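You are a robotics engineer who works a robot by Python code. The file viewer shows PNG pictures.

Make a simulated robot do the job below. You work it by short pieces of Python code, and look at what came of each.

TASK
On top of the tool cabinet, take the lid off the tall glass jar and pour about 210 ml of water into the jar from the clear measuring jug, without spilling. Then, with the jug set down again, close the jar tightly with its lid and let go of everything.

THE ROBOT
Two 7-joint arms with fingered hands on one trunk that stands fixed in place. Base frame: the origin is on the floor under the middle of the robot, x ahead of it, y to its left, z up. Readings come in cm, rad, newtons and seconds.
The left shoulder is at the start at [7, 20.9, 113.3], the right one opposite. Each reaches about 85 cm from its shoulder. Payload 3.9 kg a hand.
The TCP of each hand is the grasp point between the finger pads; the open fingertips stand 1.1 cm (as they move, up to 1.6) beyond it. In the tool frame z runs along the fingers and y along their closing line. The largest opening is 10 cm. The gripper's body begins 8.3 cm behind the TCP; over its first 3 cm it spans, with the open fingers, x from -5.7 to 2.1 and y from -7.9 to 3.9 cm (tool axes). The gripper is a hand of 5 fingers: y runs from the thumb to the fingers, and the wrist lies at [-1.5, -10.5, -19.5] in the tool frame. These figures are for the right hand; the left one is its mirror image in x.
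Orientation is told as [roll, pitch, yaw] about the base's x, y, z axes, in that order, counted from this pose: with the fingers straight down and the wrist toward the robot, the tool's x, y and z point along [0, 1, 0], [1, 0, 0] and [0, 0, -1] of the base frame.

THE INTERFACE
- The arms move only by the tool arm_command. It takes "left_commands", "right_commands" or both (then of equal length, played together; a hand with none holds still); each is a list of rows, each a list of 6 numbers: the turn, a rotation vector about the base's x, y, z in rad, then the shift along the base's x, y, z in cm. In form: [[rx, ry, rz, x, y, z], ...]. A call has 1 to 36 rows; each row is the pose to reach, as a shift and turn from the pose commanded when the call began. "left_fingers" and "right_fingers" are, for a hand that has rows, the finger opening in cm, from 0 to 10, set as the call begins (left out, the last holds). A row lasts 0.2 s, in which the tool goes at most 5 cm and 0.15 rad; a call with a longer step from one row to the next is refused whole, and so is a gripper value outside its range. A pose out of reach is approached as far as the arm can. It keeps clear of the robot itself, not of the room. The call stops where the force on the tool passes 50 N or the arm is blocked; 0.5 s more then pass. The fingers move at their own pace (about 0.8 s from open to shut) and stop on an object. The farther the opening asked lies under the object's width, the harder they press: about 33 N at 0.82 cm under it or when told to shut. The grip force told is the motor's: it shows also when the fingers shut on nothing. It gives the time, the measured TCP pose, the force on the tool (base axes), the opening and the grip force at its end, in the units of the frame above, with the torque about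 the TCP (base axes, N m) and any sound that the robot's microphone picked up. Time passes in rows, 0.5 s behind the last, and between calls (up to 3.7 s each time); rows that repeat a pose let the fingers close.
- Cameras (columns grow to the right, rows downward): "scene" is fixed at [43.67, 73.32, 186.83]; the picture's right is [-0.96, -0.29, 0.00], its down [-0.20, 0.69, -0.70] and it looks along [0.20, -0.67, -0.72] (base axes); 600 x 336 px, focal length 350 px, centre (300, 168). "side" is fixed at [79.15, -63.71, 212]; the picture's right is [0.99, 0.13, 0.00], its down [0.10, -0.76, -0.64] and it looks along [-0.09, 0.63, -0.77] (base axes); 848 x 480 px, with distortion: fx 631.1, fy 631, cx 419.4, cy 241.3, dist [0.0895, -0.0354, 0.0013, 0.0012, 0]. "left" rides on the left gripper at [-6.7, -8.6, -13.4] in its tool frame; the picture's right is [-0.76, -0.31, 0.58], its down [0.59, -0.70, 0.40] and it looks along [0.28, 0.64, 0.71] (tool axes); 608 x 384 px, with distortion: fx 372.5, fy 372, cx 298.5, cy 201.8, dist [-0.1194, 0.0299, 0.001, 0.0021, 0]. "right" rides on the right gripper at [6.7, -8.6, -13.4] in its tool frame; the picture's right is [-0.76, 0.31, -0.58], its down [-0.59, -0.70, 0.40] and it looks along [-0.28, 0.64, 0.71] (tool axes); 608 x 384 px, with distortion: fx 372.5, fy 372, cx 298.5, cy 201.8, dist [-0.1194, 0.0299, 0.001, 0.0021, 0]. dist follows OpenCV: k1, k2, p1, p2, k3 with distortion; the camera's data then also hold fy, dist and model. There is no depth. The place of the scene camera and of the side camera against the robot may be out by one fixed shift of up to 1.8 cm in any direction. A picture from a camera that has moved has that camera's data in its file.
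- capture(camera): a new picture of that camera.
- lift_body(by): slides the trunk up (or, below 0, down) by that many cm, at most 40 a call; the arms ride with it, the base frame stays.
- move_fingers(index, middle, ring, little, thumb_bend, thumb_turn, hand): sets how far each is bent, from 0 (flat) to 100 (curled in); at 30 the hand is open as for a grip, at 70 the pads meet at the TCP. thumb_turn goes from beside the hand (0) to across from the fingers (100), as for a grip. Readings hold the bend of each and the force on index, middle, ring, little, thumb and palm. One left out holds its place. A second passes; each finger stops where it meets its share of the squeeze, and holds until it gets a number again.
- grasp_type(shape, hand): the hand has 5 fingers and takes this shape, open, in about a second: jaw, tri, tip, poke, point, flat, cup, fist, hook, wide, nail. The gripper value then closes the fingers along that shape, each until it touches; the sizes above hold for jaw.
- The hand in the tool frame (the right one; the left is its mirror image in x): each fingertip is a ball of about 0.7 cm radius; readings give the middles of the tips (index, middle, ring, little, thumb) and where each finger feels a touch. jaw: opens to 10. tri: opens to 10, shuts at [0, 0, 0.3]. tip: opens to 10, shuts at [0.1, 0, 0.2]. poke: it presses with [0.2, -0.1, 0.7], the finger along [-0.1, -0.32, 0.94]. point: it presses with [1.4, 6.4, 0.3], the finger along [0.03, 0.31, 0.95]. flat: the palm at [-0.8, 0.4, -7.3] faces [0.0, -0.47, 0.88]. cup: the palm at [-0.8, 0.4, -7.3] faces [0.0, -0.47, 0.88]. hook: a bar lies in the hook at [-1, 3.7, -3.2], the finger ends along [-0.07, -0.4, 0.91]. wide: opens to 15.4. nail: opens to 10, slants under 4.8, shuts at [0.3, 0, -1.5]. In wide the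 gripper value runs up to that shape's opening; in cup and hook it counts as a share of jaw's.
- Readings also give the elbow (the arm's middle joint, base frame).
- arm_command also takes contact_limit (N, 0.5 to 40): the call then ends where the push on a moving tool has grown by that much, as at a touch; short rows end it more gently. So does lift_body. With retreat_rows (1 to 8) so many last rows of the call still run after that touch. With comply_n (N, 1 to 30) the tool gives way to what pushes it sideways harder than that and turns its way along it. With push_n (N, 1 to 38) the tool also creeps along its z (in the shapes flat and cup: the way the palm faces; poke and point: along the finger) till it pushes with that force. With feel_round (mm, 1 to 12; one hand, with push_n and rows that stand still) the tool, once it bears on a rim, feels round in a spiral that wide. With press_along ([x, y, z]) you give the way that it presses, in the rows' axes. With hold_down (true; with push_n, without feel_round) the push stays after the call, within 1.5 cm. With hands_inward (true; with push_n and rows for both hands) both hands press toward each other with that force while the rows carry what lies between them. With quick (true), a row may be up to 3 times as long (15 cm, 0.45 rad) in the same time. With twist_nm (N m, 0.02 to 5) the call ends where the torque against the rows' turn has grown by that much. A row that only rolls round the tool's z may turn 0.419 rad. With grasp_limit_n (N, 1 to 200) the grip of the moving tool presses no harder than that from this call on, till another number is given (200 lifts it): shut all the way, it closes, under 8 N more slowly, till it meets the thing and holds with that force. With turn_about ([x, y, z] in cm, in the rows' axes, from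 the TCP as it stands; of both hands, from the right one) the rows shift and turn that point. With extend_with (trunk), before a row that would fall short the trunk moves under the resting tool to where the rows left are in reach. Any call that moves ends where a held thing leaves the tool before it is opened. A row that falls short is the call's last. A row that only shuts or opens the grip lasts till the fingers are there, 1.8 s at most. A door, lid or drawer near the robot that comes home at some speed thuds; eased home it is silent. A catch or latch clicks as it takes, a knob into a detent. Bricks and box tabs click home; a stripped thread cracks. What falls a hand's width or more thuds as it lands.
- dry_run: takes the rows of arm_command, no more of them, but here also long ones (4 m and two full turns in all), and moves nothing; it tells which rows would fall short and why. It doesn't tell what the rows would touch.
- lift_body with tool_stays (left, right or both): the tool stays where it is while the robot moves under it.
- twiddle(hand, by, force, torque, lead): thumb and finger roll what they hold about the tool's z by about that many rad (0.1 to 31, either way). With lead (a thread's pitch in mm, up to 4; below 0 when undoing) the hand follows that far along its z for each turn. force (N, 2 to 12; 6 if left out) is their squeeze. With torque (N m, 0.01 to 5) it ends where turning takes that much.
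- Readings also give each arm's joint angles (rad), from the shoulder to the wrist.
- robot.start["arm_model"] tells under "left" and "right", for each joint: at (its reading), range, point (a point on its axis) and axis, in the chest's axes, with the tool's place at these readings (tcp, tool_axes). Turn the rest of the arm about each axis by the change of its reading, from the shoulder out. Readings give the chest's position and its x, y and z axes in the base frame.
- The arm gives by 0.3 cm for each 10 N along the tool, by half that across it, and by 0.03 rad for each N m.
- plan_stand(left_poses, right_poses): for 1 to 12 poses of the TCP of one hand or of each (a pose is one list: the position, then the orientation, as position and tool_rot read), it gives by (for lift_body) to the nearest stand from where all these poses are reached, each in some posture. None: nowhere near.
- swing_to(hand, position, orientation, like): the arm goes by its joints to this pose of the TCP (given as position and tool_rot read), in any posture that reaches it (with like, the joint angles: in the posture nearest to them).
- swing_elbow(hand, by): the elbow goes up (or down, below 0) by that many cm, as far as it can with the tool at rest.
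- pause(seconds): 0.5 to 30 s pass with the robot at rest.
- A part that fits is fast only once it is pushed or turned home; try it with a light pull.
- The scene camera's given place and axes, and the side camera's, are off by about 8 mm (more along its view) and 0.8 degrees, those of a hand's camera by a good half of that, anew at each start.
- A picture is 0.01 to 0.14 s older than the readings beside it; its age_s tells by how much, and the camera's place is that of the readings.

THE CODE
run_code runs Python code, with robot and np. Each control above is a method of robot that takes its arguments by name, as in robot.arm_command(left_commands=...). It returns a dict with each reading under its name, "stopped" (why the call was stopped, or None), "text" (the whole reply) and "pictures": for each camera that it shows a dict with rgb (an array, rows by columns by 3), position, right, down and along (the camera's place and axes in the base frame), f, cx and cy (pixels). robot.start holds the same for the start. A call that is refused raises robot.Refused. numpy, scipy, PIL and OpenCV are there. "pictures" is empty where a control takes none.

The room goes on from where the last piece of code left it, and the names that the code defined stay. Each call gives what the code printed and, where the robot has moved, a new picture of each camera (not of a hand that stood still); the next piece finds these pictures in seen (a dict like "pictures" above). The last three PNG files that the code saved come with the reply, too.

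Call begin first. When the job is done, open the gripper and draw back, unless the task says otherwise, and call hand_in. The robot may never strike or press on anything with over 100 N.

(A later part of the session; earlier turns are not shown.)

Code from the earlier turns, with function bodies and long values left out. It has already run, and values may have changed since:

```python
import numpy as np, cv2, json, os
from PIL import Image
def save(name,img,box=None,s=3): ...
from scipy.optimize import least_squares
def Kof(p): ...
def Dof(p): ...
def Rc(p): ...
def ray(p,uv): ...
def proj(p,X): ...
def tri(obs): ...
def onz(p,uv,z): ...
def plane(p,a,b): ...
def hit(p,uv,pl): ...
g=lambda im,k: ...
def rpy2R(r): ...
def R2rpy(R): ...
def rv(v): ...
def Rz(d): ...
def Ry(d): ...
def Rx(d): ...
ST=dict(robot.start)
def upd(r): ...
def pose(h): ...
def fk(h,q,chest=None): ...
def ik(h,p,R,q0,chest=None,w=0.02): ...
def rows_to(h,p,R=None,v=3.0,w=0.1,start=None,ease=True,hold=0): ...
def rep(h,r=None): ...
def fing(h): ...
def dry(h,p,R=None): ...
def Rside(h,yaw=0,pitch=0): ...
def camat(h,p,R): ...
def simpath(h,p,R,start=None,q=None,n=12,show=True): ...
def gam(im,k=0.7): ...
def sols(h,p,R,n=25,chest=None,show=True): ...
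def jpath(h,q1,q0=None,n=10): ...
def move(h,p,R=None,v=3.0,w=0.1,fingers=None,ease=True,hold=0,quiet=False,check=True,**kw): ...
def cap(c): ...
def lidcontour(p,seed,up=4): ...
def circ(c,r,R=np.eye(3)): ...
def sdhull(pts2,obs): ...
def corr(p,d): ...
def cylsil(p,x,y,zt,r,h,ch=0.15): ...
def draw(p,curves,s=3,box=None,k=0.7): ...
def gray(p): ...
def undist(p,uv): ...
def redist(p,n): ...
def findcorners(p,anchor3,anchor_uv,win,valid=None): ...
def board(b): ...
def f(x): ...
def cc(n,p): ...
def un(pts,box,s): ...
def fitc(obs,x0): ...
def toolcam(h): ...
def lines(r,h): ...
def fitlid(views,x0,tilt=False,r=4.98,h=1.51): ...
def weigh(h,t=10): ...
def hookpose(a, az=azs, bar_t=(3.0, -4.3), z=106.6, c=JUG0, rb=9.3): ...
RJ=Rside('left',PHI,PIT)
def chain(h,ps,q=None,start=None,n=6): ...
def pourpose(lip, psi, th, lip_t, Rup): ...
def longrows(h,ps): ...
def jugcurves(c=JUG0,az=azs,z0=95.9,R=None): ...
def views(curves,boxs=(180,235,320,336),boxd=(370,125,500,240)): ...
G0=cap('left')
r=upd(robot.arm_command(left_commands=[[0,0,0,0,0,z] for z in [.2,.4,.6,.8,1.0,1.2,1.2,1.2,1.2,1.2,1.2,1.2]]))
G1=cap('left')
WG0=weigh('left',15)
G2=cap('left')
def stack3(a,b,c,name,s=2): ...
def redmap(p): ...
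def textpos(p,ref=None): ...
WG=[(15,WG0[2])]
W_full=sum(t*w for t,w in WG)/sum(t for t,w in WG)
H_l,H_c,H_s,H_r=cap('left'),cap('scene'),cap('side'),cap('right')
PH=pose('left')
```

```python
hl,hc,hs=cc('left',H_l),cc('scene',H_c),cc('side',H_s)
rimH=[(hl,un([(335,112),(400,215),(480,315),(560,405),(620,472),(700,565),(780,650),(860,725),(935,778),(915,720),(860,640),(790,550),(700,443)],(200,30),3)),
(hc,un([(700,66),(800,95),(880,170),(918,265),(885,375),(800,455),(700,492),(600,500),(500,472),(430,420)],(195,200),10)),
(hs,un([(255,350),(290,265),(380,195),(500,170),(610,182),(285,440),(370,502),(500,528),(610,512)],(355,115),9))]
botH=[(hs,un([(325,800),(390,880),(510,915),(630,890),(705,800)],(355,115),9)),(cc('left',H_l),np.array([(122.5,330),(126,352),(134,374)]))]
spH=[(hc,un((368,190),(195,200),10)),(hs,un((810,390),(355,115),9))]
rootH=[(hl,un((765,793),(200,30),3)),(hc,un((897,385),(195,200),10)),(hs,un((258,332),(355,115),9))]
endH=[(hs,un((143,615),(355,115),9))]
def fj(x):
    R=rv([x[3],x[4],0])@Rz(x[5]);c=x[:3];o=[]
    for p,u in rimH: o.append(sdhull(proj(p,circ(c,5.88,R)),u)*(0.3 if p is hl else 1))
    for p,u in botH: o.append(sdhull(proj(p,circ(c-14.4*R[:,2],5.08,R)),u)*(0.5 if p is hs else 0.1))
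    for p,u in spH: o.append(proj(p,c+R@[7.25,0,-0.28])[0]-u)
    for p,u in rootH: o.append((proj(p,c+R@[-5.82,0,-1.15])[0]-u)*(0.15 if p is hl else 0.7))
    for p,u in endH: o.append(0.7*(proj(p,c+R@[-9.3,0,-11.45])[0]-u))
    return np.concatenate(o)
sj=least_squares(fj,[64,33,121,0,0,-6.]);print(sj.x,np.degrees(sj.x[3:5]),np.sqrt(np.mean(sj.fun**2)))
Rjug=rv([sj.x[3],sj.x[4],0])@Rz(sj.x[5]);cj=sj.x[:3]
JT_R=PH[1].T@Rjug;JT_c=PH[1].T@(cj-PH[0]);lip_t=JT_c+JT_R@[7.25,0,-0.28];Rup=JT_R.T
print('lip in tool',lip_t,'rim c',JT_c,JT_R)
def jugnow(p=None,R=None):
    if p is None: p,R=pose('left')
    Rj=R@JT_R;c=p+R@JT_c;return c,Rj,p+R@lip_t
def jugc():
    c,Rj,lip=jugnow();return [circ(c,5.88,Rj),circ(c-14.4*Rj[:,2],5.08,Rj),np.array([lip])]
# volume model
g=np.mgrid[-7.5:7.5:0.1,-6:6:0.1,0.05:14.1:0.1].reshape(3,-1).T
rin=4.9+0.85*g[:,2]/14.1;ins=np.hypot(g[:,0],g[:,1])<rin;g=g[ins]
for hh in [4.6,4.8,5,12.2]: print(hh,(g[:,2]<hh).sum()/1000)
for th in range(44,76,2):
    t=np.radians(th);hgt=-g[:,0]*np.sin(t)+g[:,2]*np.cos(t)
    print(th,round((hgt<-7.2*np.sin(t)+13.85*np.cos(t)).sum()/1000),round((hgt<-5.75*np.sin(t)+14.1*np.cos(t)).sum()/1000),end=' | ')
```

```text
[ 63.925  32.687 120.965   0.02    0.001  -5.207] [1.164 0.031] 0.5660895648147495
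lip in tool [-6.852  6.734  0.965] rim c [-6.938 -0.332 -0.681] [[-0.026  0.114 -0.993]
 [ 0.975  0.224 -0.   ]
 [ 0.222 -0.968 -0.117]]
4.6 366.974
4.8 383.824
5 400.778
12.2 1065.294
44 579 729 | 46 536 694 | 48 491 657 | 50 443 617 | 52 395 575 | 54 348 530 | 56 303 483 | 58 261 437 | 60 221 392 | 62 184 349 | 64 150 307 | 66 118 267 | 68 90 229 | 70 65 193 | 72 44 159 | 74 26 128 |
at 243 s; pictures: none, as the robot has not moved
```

```python
JARC=np.array([63.4,8.85]);ZR=112.25;PSI=-23
dpsi=np.array([np.cos(np.radians(PSI)),np.sin(np.radians(PSI)),0])
pts=[];rad=[]
for h_ in np.linspace(0,14.4,30):
    for a in np.radians(np.arange(0,360,6)):
        rr=5.1+0.9*h_/14.4; aa=(a+np.pi)%(2*np.pi)-np.pi
        rr+=1.4*max(0,(h_-10.5)/3.9)*np.exp(-(aa/0.4)**2)
        pts.append(JT_c+JT_R@[rr*np.cos(a),rr*np.sin(a),h_-14.4]);rad.append(0)
nj=len(pts)
for tip,kn in zip(ST['left_fingertips'][:4],[(-0.7,2.75,-6.7),(1.2,2.75,-6.7),(3,2.6,-6.9),(4.7,2.2,-7.5)]):
    for s_ in np.linspace(0,1,10): pts.append(np.array(tip)*(1-s_)+np.array(kn)*s_+[0,0.5*np.sin(np.pi*s_),0]);rad.append(0.95)
HP=np.array(pts);HR=np.array(rad)
def clear(p,R):
    X=p+HP@R.T;rr=np.linalg.norm(X[:,:2]-JARC,axis=1)
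    d=np.where(X[:,2]>ZR,np.hypot(np.maximum(np.abs(rr-4.8)-0.2,0),X[:,2]-ZR),np.abs(rr-4.8)-0.2)-HR
    return round(d[:nj].min(),2),round(d[nj:].min(),2),round(X[:,2].min(),1)
def pp(th,back,up): return pourpose(np.r_[JARC,ZR+up]-back*dpsi,PSI,th,lip_t,Rup)
for th in [30,40,45,50,55,60,65,70]:
    print(th,[(b,u,clear(*pp(th,b,u))[:2]) for b in [1.0,1.8] for u in [2.5,3.5,4.5]])
seq=[pp(0,9,8),pp(25,7,7),pp(40,3.5,6),pp(48,1.3,4.5),pp(56,1.3,3.5),pp(64,1.3,3),pp(74,1.3,3)]
for s_ in seq: print(clear(*s_))
chain('left',seq)
print(robot.dry_run(left_commands=longrows('left',seq))['text'])
```

```text
30 [(1.0, 2.5, (np.float64(-0.16), np.float64(-0.59))), (1.0, 3.5, (np.float64(-0.03), np.float64(-0.59))), (1.0, 4.5, (np.float64(0.46), np.float64(-0.59))), (1.8, 2.5, (np.float64(0.05), np.float64(0.17))), (1.8, 3.5, (np.float64(0.54), np.float64(0.17))), (1.8, 4.5, (np.float64(1.12), np.float64(0.17)))]
40 [(1.0, 2.5, (np.float64(0.21), np.float64(0.13))), (1.0, 3.5, (np.float64(0.78), np.float64(0.13))), (1.0, 4.5, (np.float64(1.49), np.float64(0.26))), (1.8, 2.5, (np.float64(0.71), np.float64(0.9))), (1.8, 3.5, (np.float64(1.36), np.float64(0.9))), (1.8, 4.5, (np.float64(2.06), np.float64(0.98)))]
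45 [(1.0, 2.5, (np.float64(0.51), np.float64(0.45))), (1.0, 3.5, (np.float64(1.24), np.float64(0.45))), (1.0, 4.5, (np.float64(2.0), np.float64(0.76))), (1.8, 2.5, (np.float64(1.05), np.float64(1.22))), (1.8, 3.5, (np.float64(1.77), np.float64(1.22))), (1.8, 4.5, (np.float64(2.52), np.float64(1.43)))]
50 [(1.0, 2.5, (np.float64(0.9), np.float64(0.72))), (1.0, 3.5, (np.float64(1.71), np.float64(0.78))), (1.0, 4.5, (np.float64(2.51), np.float64(1.26))), (1.8, 2.5, (np.float64(1.39), np.float64(1.5))), (1.8, 3.5, (np.float64(2.18), np.float64(1.54))), (1.8, 4.5, (np.float64(2.99), np.float64(1.89)))]
55 [(1.0, 2.5, (np.float64(1.31), np.float64(0.96))), (1.0, 3.5, (np.float64(2.17), np.float64(1.17))), (1.0, 4.5, (np.float64(3.02), np.float64(1.77))), (1.8, 2.5, (np.float64(1.75), np.float64(1.74))), (1.8, 3.5, (np.float64(2.59), np.float64(1.89))), (1.8, 4.5, (np.float64(3.44), np.float64(2.36)))]
60 [(1.0, 2.5, (np.float64(1.73), np.float64(1.2))), (1.0, 3.5, (np.float64(2.62), np.float64(1.6))), (1.0, 4.5, (np.float64(3.52), np.float64(2.27))), (1.8, 2.5, (np.float64(2.05), np.float64(1.97))), (1.8, 3.5, (np.float64(2.98), np.float64(2.27))), (1.8, 4.5, (np.float64(3.87), np.float64(2.83)))]
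65 [(1.0, 2.5, (np.float64(2.14), np.float64(1.5))), (1.0, 3.5, (np.float64(3.07), np.float64(2.04))), (1.0, 4.5, (np.float64(3.99), np.float64(2.77))), (1.8, 2.5, (np.float64(2.35), np.float64(2.24))), (1.8, 3.5, (np.float64(3.35), np.float64(2.66))), (1.8, 4.5, (np.float64(4.29), np.float64(3.29)))]
70 [(1.0, 2.5, (np.float64(2.54), np.float64(1.85))), (1.0, 3.5, (np.float64(3.49), np.float64(2.49))), (1.0, 4.5, (np.float64(4.45), np.float64(3.27))), (1.8, 2.5, (np.float64(2.62), np.float64(2.53))), (1.8, 3.5, (np.float64(3.61), np.float64(3.06))), (1.8, 4.5, (np.float64(4.61), np.float64(3.75)))]
(np.float64(5.76), np.float64(4.35), np.float64(106.1))
(np.float64(6.37), np.float64(5.15), np.float64(107.4))
(np.float64(4.32), np.float64(3.11), np.float64(108.8))
(np.float64(2.49), np.float64(1.29), np.float64(108.9))
(np.float64(2.42), np.float64(1.52), np.float64(109.6))
(np.float64(2.64), np.float64(1.91), np.float64(111.0))
(np.float64(3.34), np.float64(2.69), np.float64(113.4))
[ 48.8  15.3 113.6] err 0.0 [ 2.03  1.54  1.11  2.04  0.03 -0.71  0.24] elb [ 11.  50. 114.] wr [ 42.  36. 114.] d 37.9
[ 48.6  15.3 116.1] err 0.0 [ 2.21  1.45  1.16  1.96 -0.32 -1.03  1.17] elb [ 13.  49. 117.] wr [ 43.  36. 123.] d 40.0
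[ 51.4  14.2 117.6] err 0.0 [ 2.25  1.21  1.14  1.74 -0.23 -1.26  1.46] elb [ 18.  47. 121.] wr [ 48.  34. 128.] d 45.0
[ 53.4  13.3 117.4] err 0.0 [ 2.24  1.07  1.12  1.59 -0.15 -1.38  1.56] elb [ 21.  45. 123.] wr [ 51.  32. 129.] d 48.1
[ 53.6  13.2 117.8] err 0.0 [ 2.26  0.98  1.1   1.49 -0.07 -1.53  1.69] elb [ 22.  43. 125.] wr [ 53.  32. 130.] d 50.0
[ 53.9  13.1 118.6] err 0.0 [ 2.26  0.88  1.08  1.37  0.05 -1.71  1.83] elb [ 24.  42. 126.] wr [ 55.  31. 132.] d 52.3
[ 54.6  12.8 120.1] err 0.0 [ 2.25  0.72  1.05  1.16  0.24 -1.97  2.03] elb [ 26.  38. 128.] wr [ 58.  29. 134.] d 55.5
every row is in reach
left fingertips at the last pose, as now bent (base frame): [[56.9, 13.3, 114.7], [55.3, 13.7, 114.2], [53.9, 14.6, 114.1], [53.2, 17.1, 114.7], [52.3, 12.0, 125.8]]
at 243 s; pictures: scene, side
```

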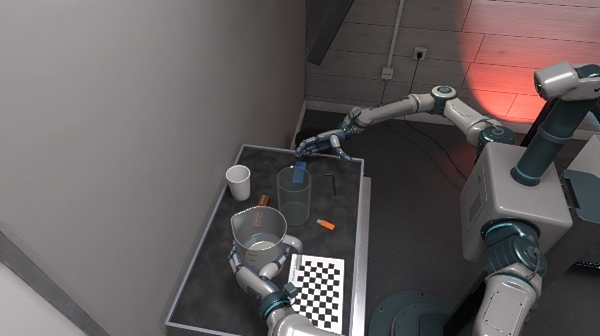

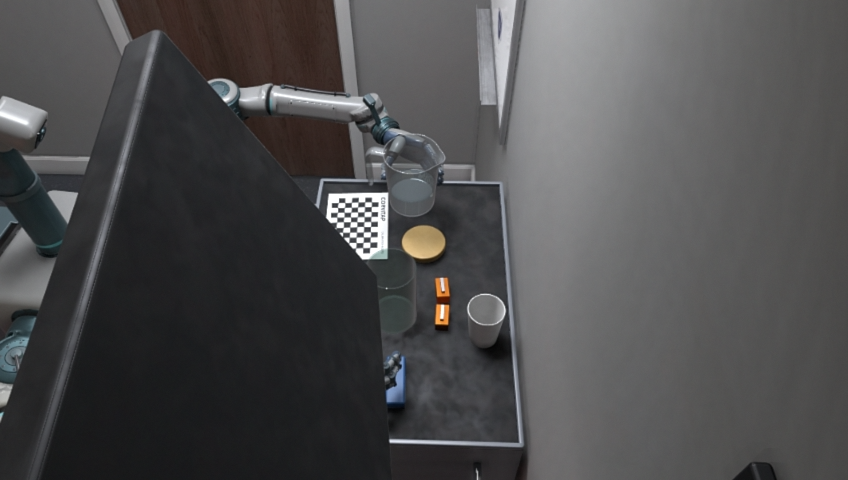

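```python
def jarc(): return [circ([*JARC,ZR],4.95),circ([*JARC,96.0],4.95)]
def pviews():
    c,Rj,lip=jugnow();cur=jugc()+jarc()+[np.array([[lip[0],lip[1],z] for z in np.arange(ZR,lip[2],0.3)]+[lip])]
    v=cap('right');Image.fromarray(draw(cc('right',v),cur,3,(0,40,380,384))).save('a.png')
    v=cap('scene');Image.fromarray(draw(cc('scene',v),cur,7,(250,130,400,250))).save('b.png')
    v=cap('left');Image.fromarray(draw(cc('left',v),cur,2)).save('c.png');print('slip',textpos(v),'lip',lip,'tilt',np.degrees(np.arccos(Rj[2,2])))
move('left',[53,28,114],pp(0,9,8)[1],v=1.2,w=0.04)
move('left',*pp(0,9,8),v=1.2,w=0.04)
move('left',*pp(25,7,7),v=1.2,w=0.03)
move('left',*pp(40,3.5,6),v=0.8,w=0.02)
weigh('left',2)
pviews()
```

```text
left pos [52.91, 28.11, 113.96] rot [-1.453, 0.006, -0.175] F [0.6, -0.1, -5.8] T [0.02, -0.04, 0.03] w 10.16 gf 28.4 elb [12.27, 49.2, 115.02] q [2.032, 1.485, 1.103, 1.593, 0.25, -1.178, 0.307] chest 114.01 
left pos [48.77, 15.19, 113.52] rot [-1.453, 0.001, -0.176] F [0.8, 0.0, -5.9] T [-0.03, -0.03, 0.03] w 10.16 gf 28.5 elb [10.65, 49.54, 114.56] q [2.063, 1.541, 1.082, 2.039, 0.042, -0.709, 0.237] chest 114.02 
left pos [48.42, 15.21, 116.1] rot [-1.349, 0.423, -0.161] F [0.7, 0.3, -5.8] T [-0.02, -0.06, -0.03] w 10.16 gf 28.5 elb [12.87, 49.54, 116.86] q [2.238, 1.443, 1.122, 1.951, -0.304, -1.037, 1.152] chest 114.02 
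left pos [51.56, 14.33, 117.66] rot [-1.266, 0.676, -0.103] F [-0.2, 0.5, -4.7] T [0.0, -0.06, 0.0] w 10.16 gf 27.5 elb [17.72, 46.81, 121.2] q [2.29, 1.206, 1.096, 1.733, -0.22, -1.255, 1.443] chest 114.02 
left mean force [0.08, -0.01, -5.08] t 260.9
slip [(-0.5, 0.5, 0.98), (0.0, 0.5, 0.97)] lip [ 60.382  10.41  118.334] tilt 39.926630816595534
at 261 s; pictures: scene, left, side, a.png, b.png, c.png
```

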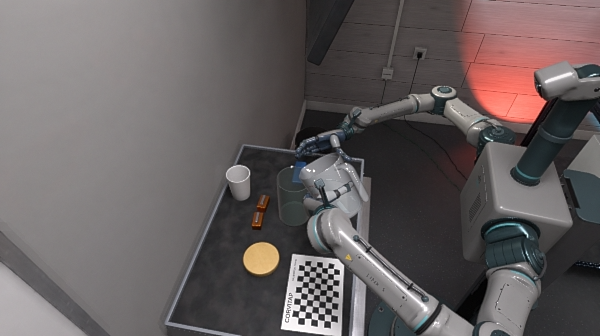

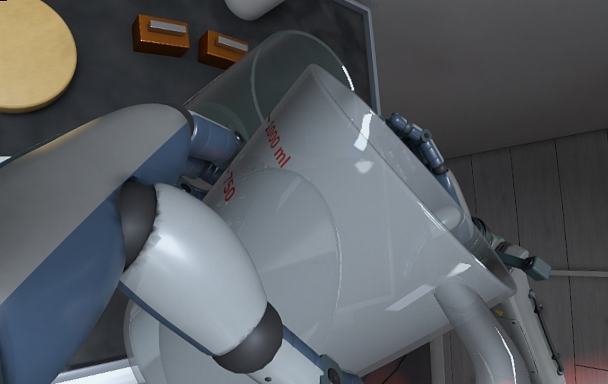

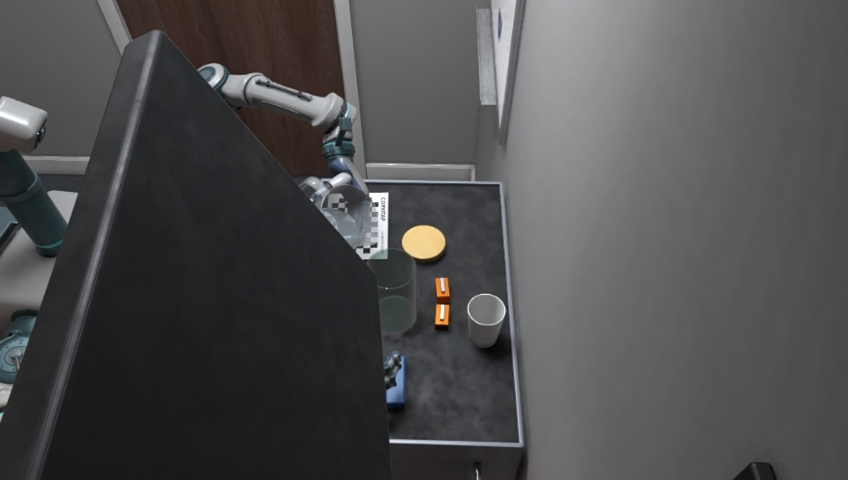

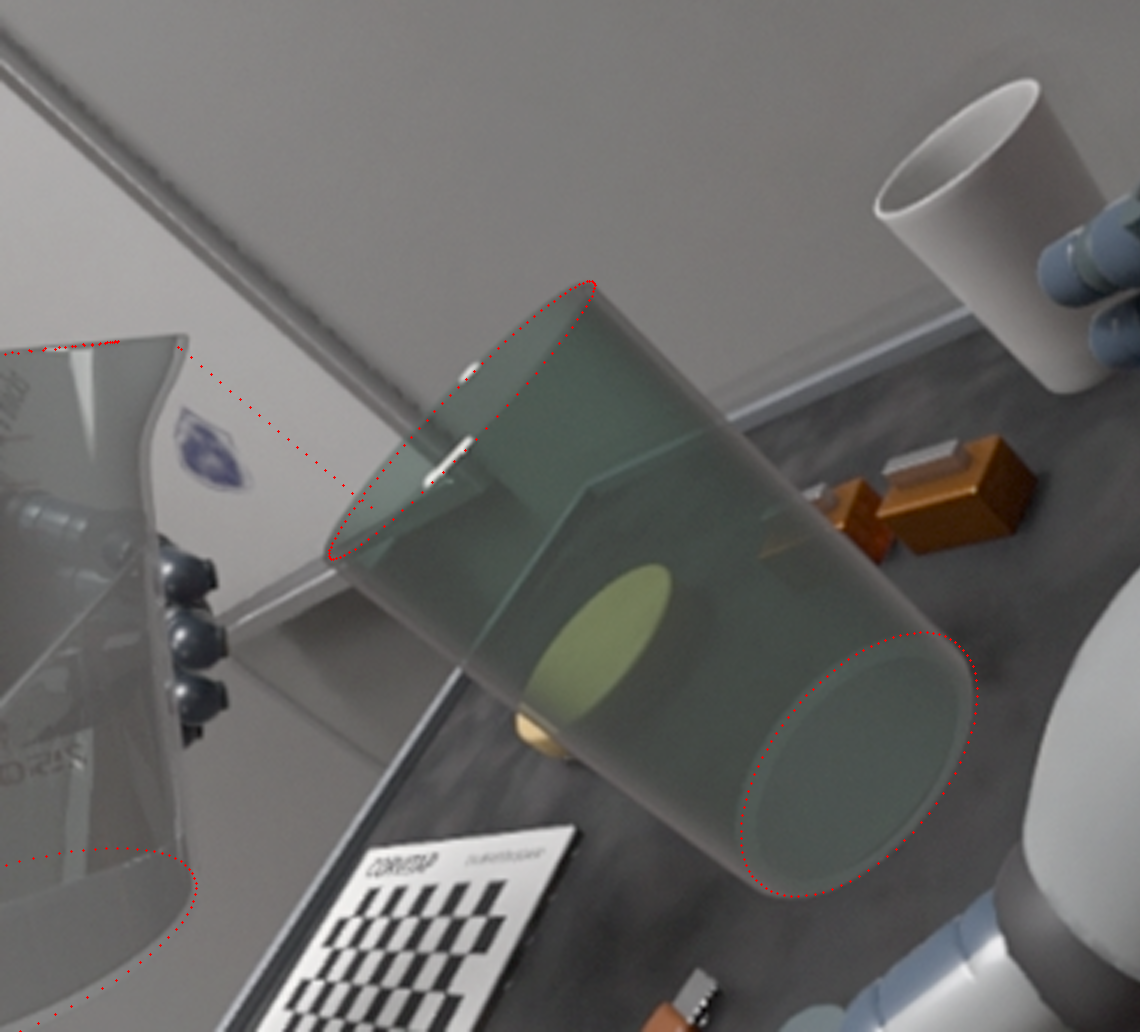

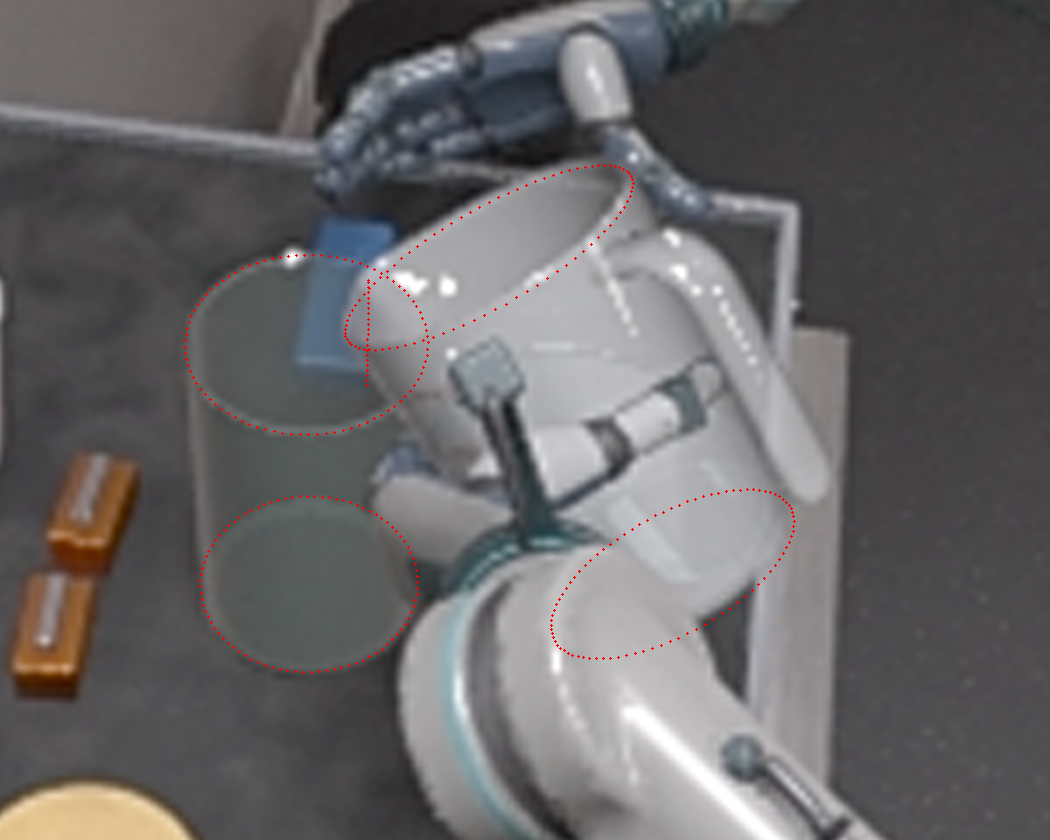

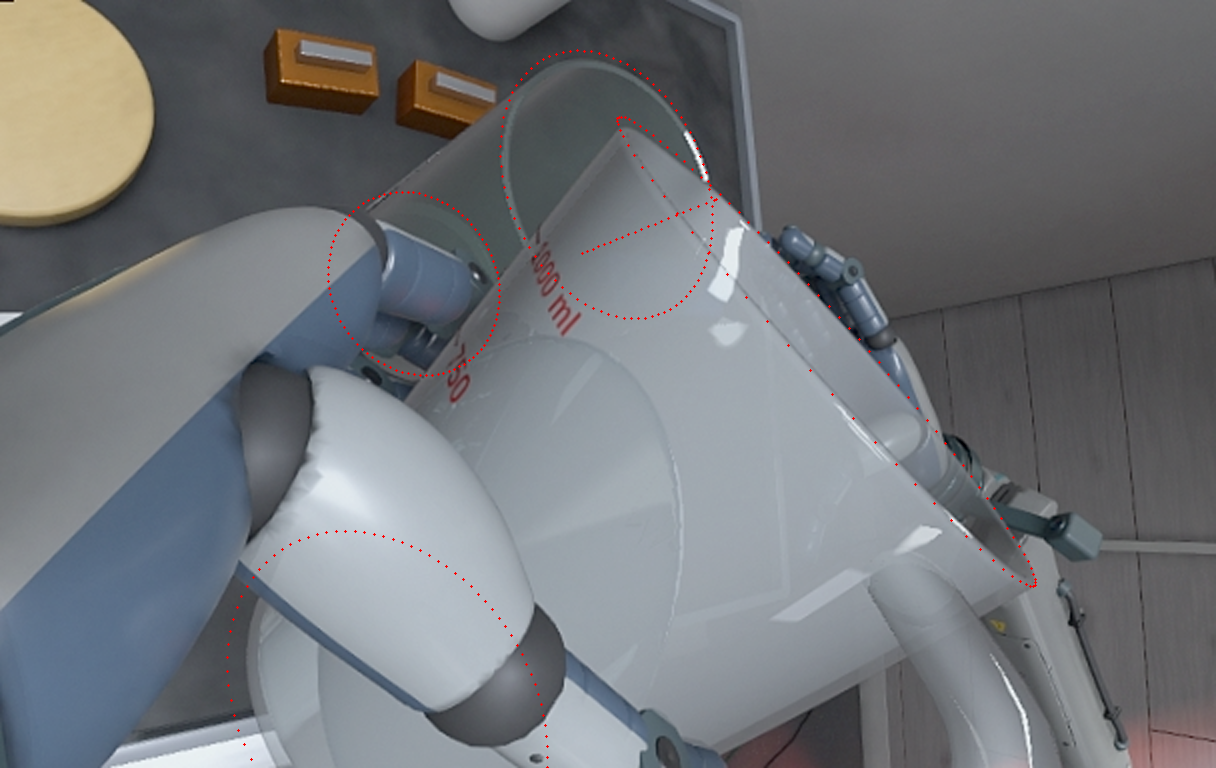

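```python
print(clear(*pp(46,1.3,4.6)),clear(*pp(50,1.2,4.0)))
r=move('left',*pp(46,1.3,4.6),v=0.4,w=0.012,contact_limit=3)
if not r['stopped']: r=move('left',*pp(50,1.2,4.0),v=0.3,w=0.008)
weigh('left',8)
pviews()
```

```text
(np.float64(2.37), np.float64(1.15), np.float64(108.6)) (np.float64(2.23), np.float64(1.14), np.float64(108.8))
left pos [53.38, 13.31, 117.29] rot [-1.222, 0.781, -0.076] F [0.4, -0.4, -4.7] T [0.0, -0.08, 0.0] w 10.16 gf 28.2 elb [20.06, 44.79, 123.28] q [2.272, 1.077, 1.077, 1.609, -0.15, -1.333, 1.508] chest 114.02 
left pos [53.58, 13.25, 117.35] rot [-1.194, 0.841, -0.063] F [-0.4, -0.3, -3.8] T [0.01, -0.08, -0.01] w 10.16 gf 27.9 elb [20.73, 44.3, 124.21] q [2.276, 1.031, 1.063, 1.562, -0.106, -1.403, 1.559] chest 114.01 
left mean force [0.14, 0.02, -4.99] t 274.8
slip [(-0.5, 0.0, 0.98), (0.25, 0.25, 0.97)] lip [ 62.311   9.288 116.377] tilt 49.715642540371846
at 275 s; pictures: scene, left, side, a.png, b.png, c.png
```

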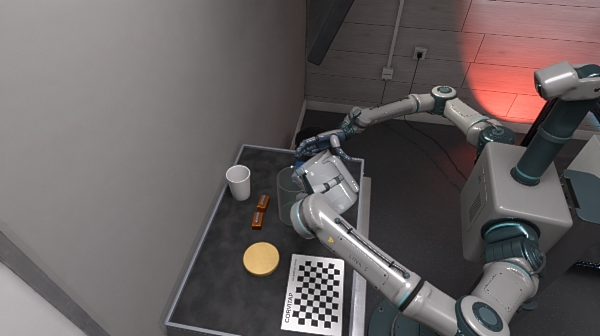

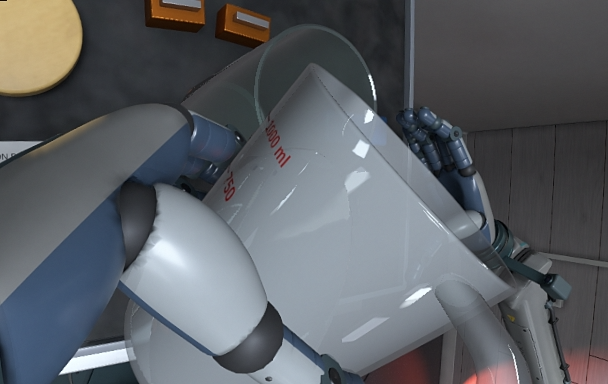

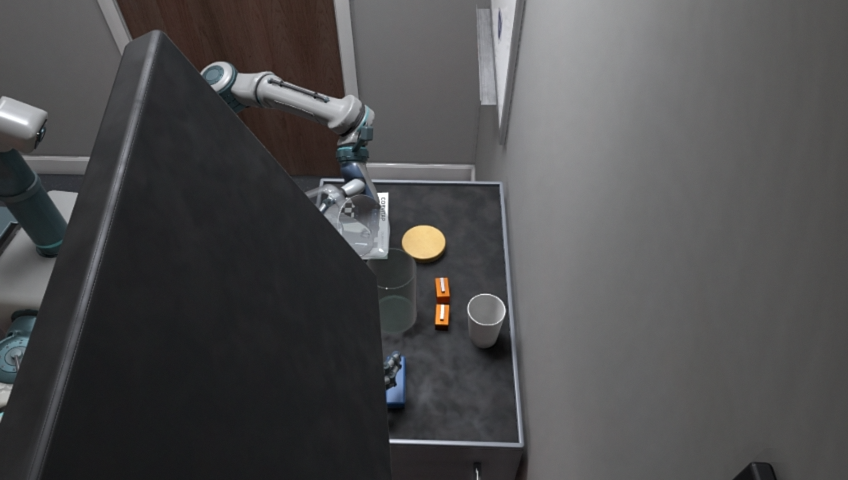

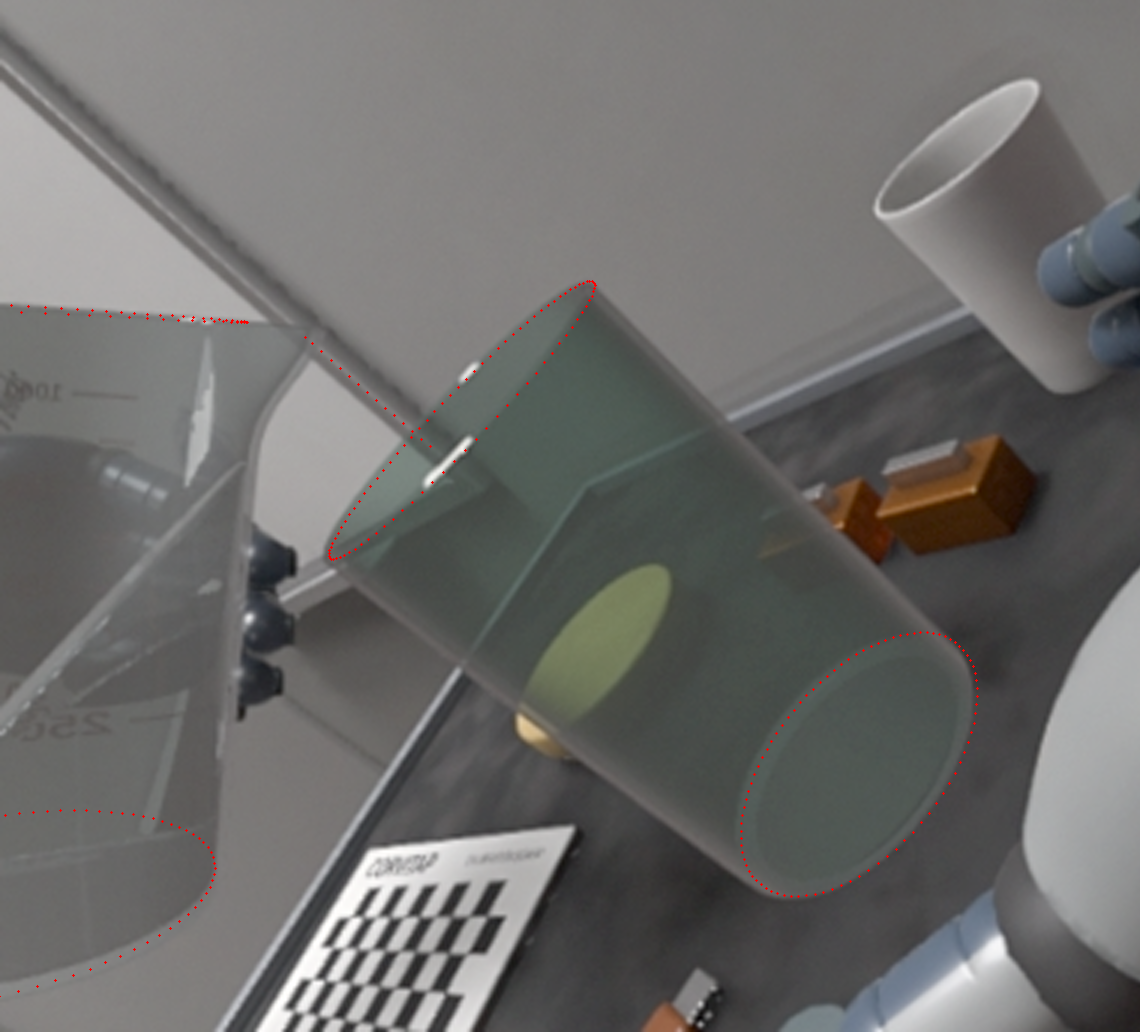

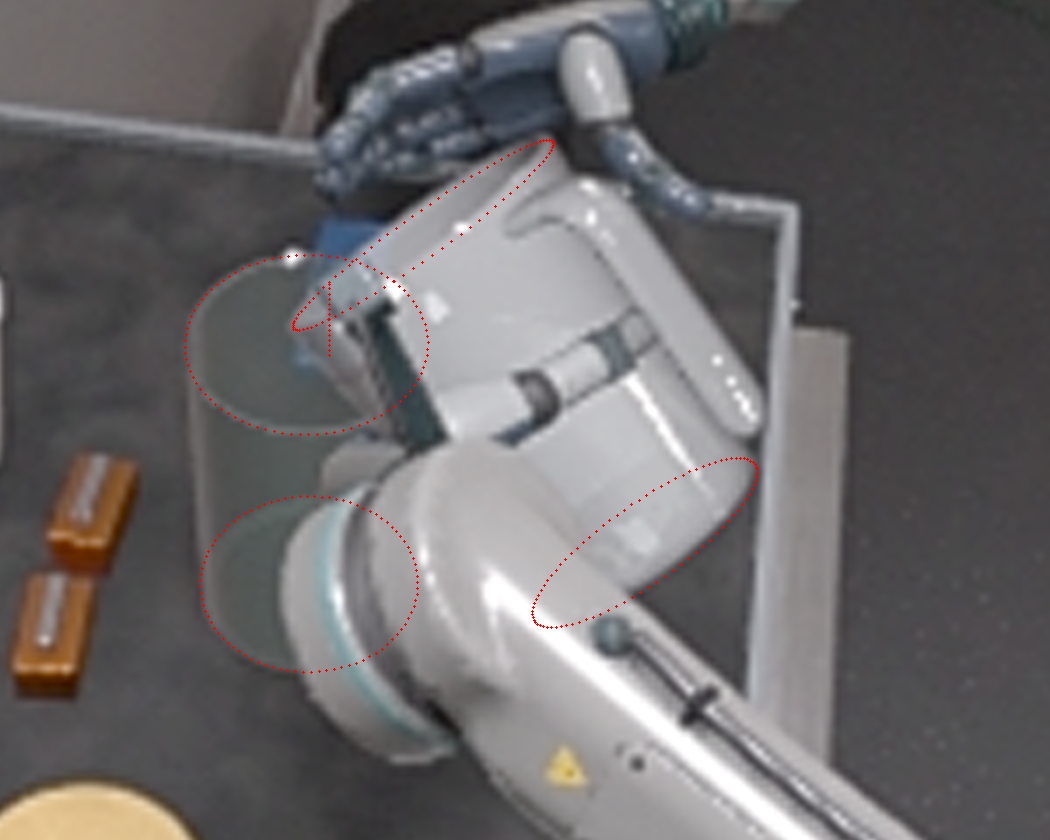

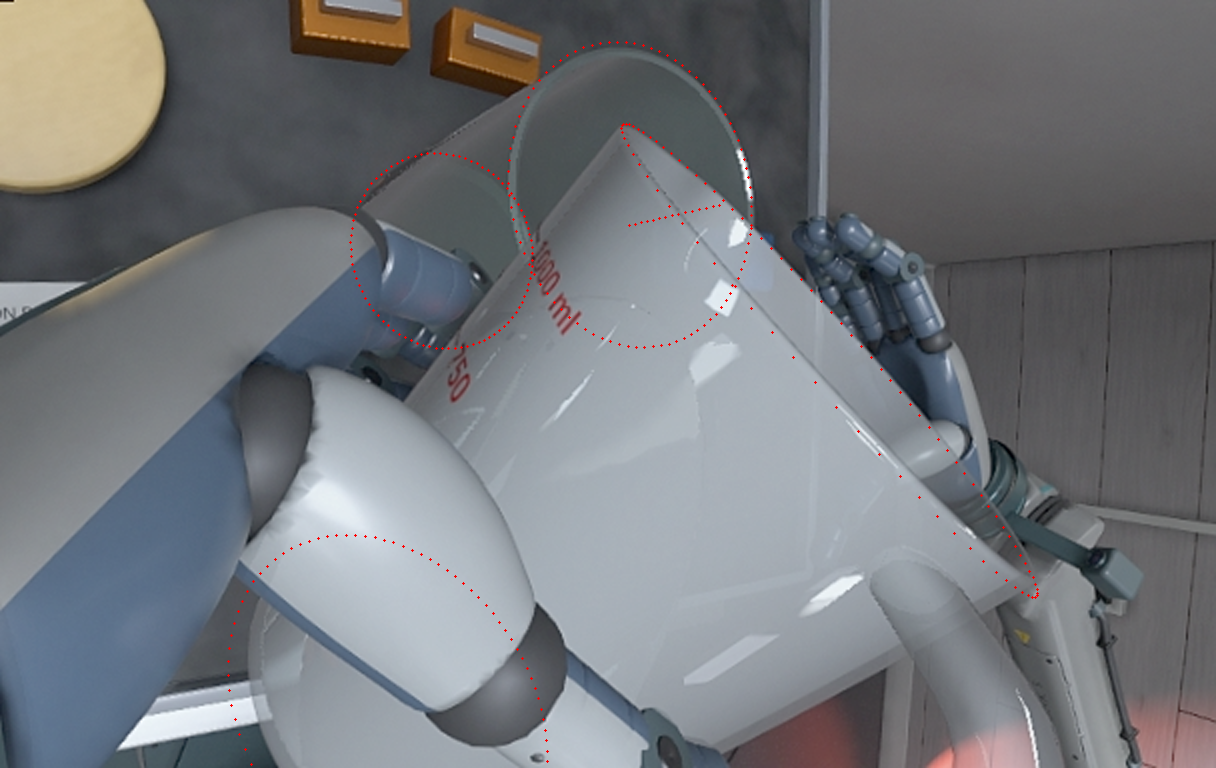

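```python
AX=Rz(PSI)@np.array([0,1.,0]);LOG=[]
def sounds(r): return [l for l in r['text'].split('\n') if l.startswith('heard')]
def tilt(d,dz=0,n=None,t=3,pic=True):
    c,Rj,lip=jugnow();p,R=pose('left');n=n or max(2,int(np.ceil(abs(d)/0.4)))
    rows=[list(map(float,np.r_[AX*np.radians(d)*i/n,0,0,dz*i/n])) for i in range(1,n+1)]
    r=upd(robot.arm_command(left_commands=rows,turn_about=list(map(float,lip-p))));s1=sounds(r)
    v=cap('right') if pic else None
    r2=upd(robot.pause(seconds=t));w=r2['left_mean force'][2];c,Rj,lip=jugnow();th=np.degrees(np.arccos(Rj[2,2]))
    LOG.append((r2['time_s'],th,w,t));print('tilt %.1f  F %.2f  poured %.0f'%(th,w,(w-W_full)/9.81*1000),'lip',lip,clear(*pose('left'))[:2],s1,sounds(r2),r['stopped'])
    return (w-W_full)/9.81*1000,v
fr=[]
for i in range(5):
    m,v=tilt(1.5,-0.1);fr.append(v)
    if m>30: break
fr.append(cap('right'))
save('a.png',gam(np.hstack([f_['rgb'][100:350,40:340] for f_ in fr[-2:]])),None,2.5)
print(textpos(cap('left')))
```

```text
tilt 51.3  F -5.01  poured 3 lip [ 62.347   9.17  116.055] (np.float64(2.13), np.float64(1.05)) [] [] None
tilt 52.5  F -5.04  poured -0 lip [ 62.301   9.27  116.017] (np.float64(2.25), np.float64(1.22)) [] [] None
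tilt 54.0  F -5.05  poured -1 lip [ 62.318   9.244 115.849] (np.float64(2.24), np.float64(1.25)) [] [] None
tilt 55.5  F -5.01  poured 3 lip [ 62.344   9.172 115.857] (np.float64(2.35), np.float64(1.32)) [] [] None
tilt 57.4  F -5.00  poured 4 lip [ 62.364   9.312 115.759] (np.float64(2.47), np.float64(1.5)) [] [] None
[(-0.75, 0.0, 0.98), (0.25, 0.25, 0.97)]
at 298 s; pictures: scene, left, side, a.png
```

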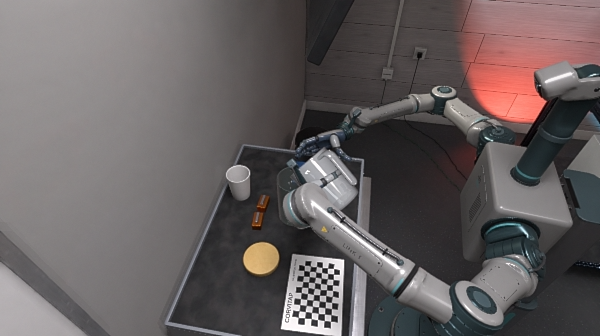

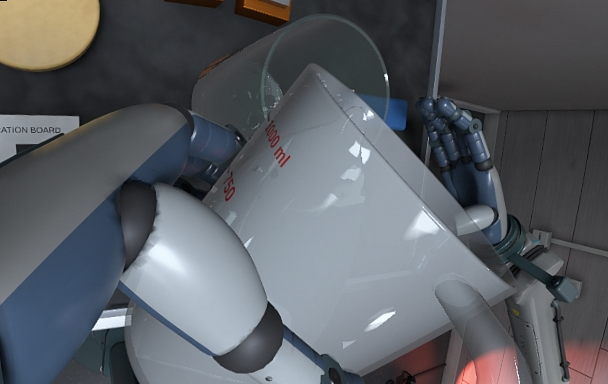

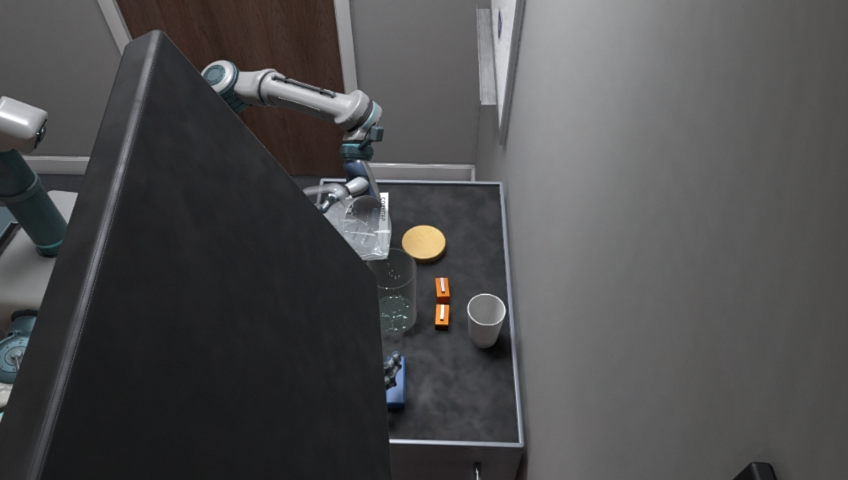

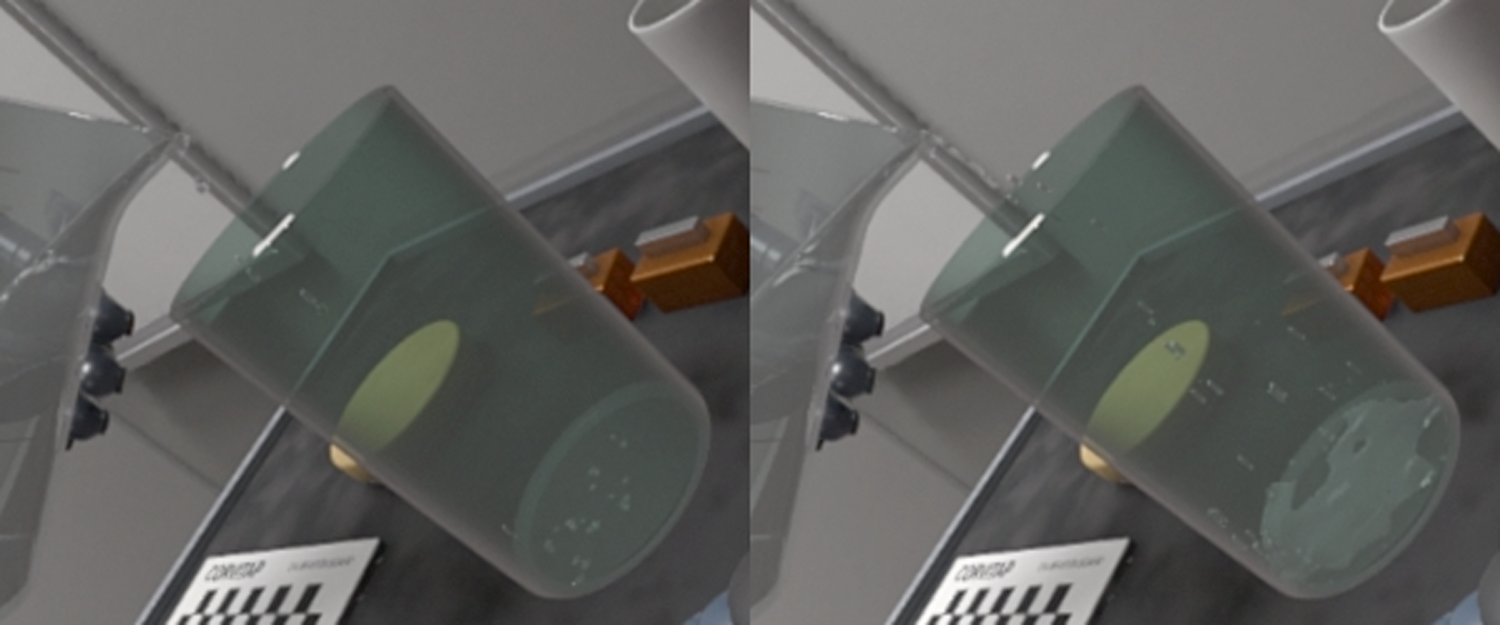

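```python
def tilt(d,dz=0,df=0,n=None,t=3,pic=True):
    c,Rj,lip=jugnow();p,R=pose('left');n=n or max(2,int(np.ceil(abs(d)/0.4)))
    sh=df*dpsi+[0,0,dz]
    rows=[list(map(float,np.r_[AX*np.radians(d)*i/n,sh*i/n])) for i in range(1,n+1)]
    r=upd(robot.arm_command(left_commands=rows,turn_about=list(map(float,lip-p))));s1=sounds(r)
    v=cap('right') if pic else None
    r2=upd(robot.pause(seconds=t));w=r2['left_mean force'][2];c,Rj,lip=jugnow();th=np.degrees(np.arccos(Rj[2,2]))
    LOG.append((r2['time_s'],th,w,t));print('t %.0f tilt %.1f  F %.2f  poured %.0f'%(r2['time_s'],th,w,(w-W_full)/9.81*1000),'lip',lip,np.array(clear(*pose('left'))[:2]),s1,sounds(r2),r['stopped'])
    return (w-W_full)/9.81*1000,v
print([ (th,b,u,np.array(clear(*pp(th,b,u))[:2])) for th,b,u in [(58.5,1.1,2.7),(60,1.0,2.5),(62,1,2.3),(65,1,2.0)]])
fr=[]
m,v=tilt(1.2,-0.7,0.1,n=6);fr.append(v)
m,v=tilt(1.2,-0.2,0.05,n=4);fr.append(v)
fr.append(cap('right'))
save('a.png',gam(np.hstack([f_['rgb'][100:384,40:340] for f_ in fr[-2:]])),None,2.5)
v=cap('side');save('b.png',gam(v['rgb']),(330,190,450,350),6)
```

```text
[(58.5, 1.1, 2.7, array([1.83, 1.25])), (60, 1.0, 2.5, array([1.73, 1.2 ])), (62, 1, 2.3, array([1.71, 1.27])), (65, 1, 2.0, array([1.68, 1.36]))]
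t 307 tilt 58.3  F -4.73  poured 31 lip [ 62.445   9.282 115.162] [1.97 1.24] [] [] None
t 311 tilt 59.6  F -4.54  poured 51 lip [ 62.502   9.303 114.857] [1.79 1.22] [] [] None
at 312 s; pictures: scene, left, side, a.png, b.png
```

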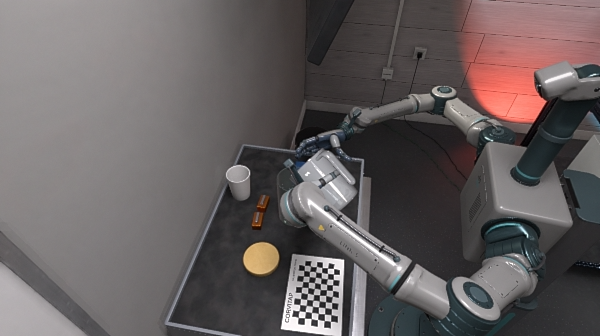

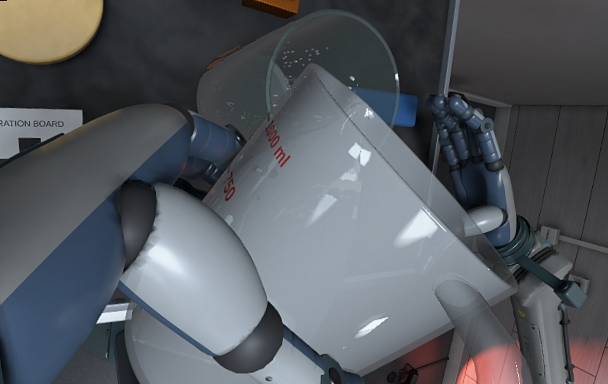

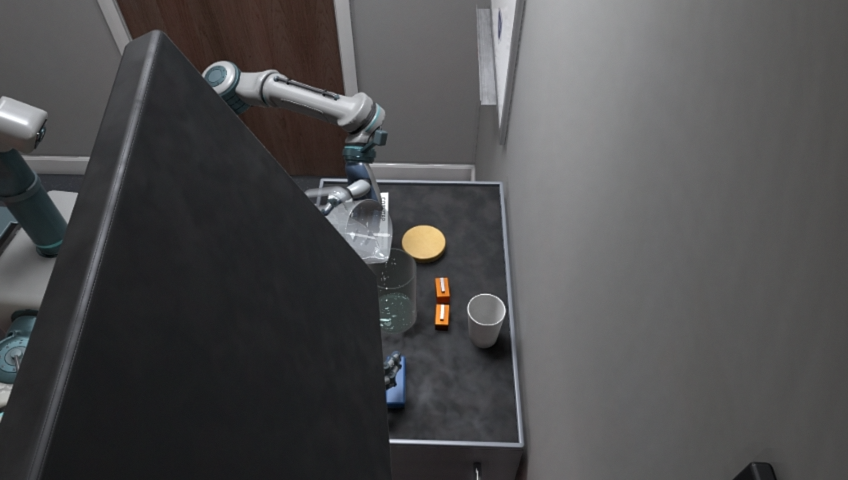

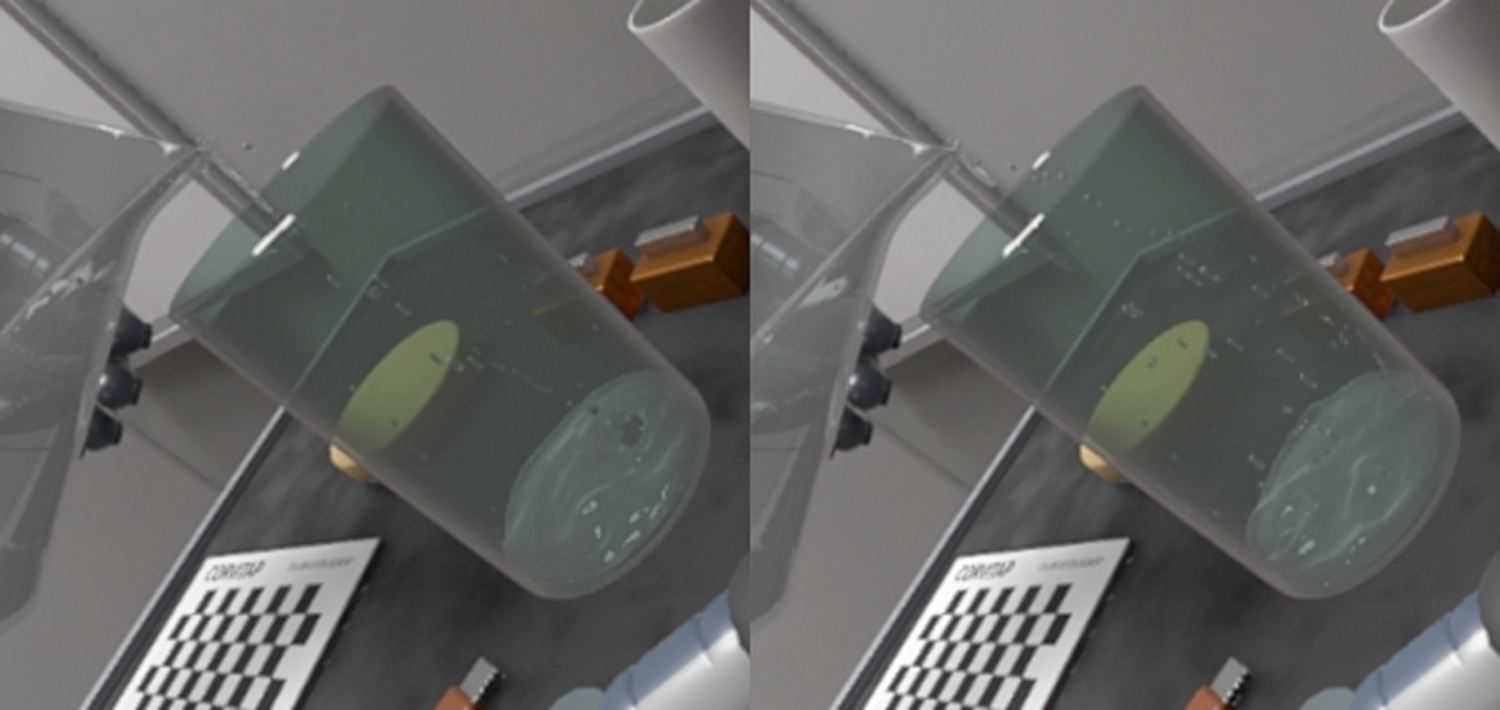

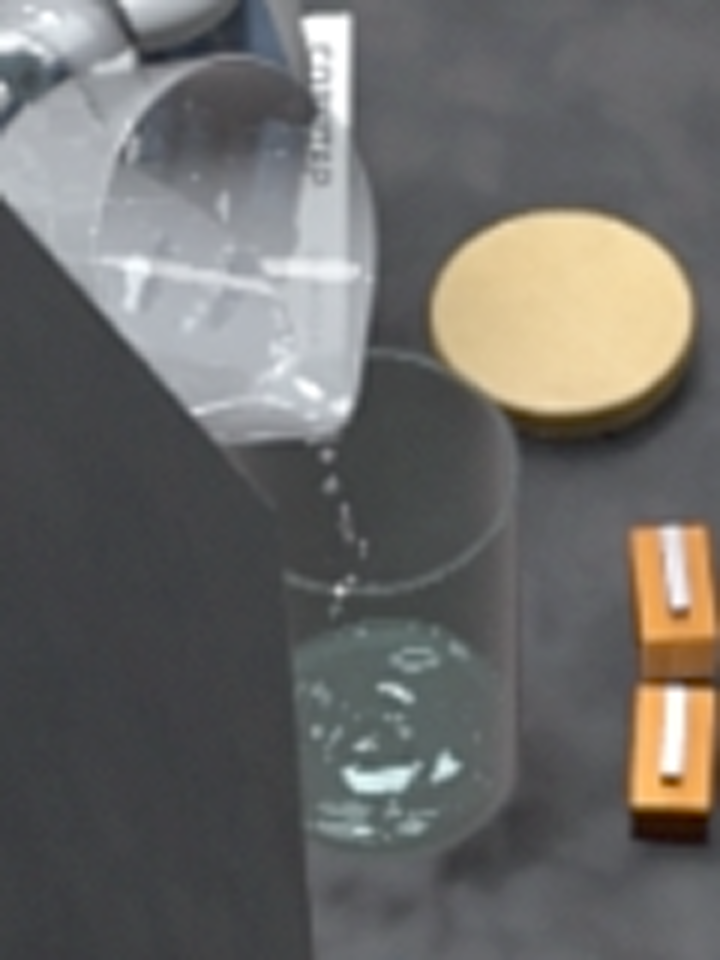

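```python
fr=[]
for i in range(7):
    m,v=tilt(1.0,-0.1,0,n=4,t=4);fr.append(v)
    if m>130: break
w=weigh('left',10)[2];print('poured',(w-W_full)/9.81*1000)
fr.append(cap('right'));print(textpos(cap('left')))
save('a.png',gam(np.hstack([f_['rgb'][100:384,40:340] for f_ in fr[-2:]])),None,2.5)
```

```text
t 321 tilt 60.5  F -4.16  poured 90 lip [ 62.359   9.173 114.739] [1.8  1.28] [] [] None
t 327 tilt 61.8  F -4.15  poured 91 lip [ 62.476   9.304 114.756] [1.89 1.34] [] [] None
t 332 tilt 62.6  F -3.72  poured 134 lip [ 62.497   9.33  114.669] [1.88 1.37] [] [] None
left mean force [0.02, 0.09, -3.8] t 342.2
poured 126.28836787858194
[(-0.75, -0.25, 0.98), (0.25, 0.0, 0.98)]
at 343 s; pictures: scene, side, a.png
```

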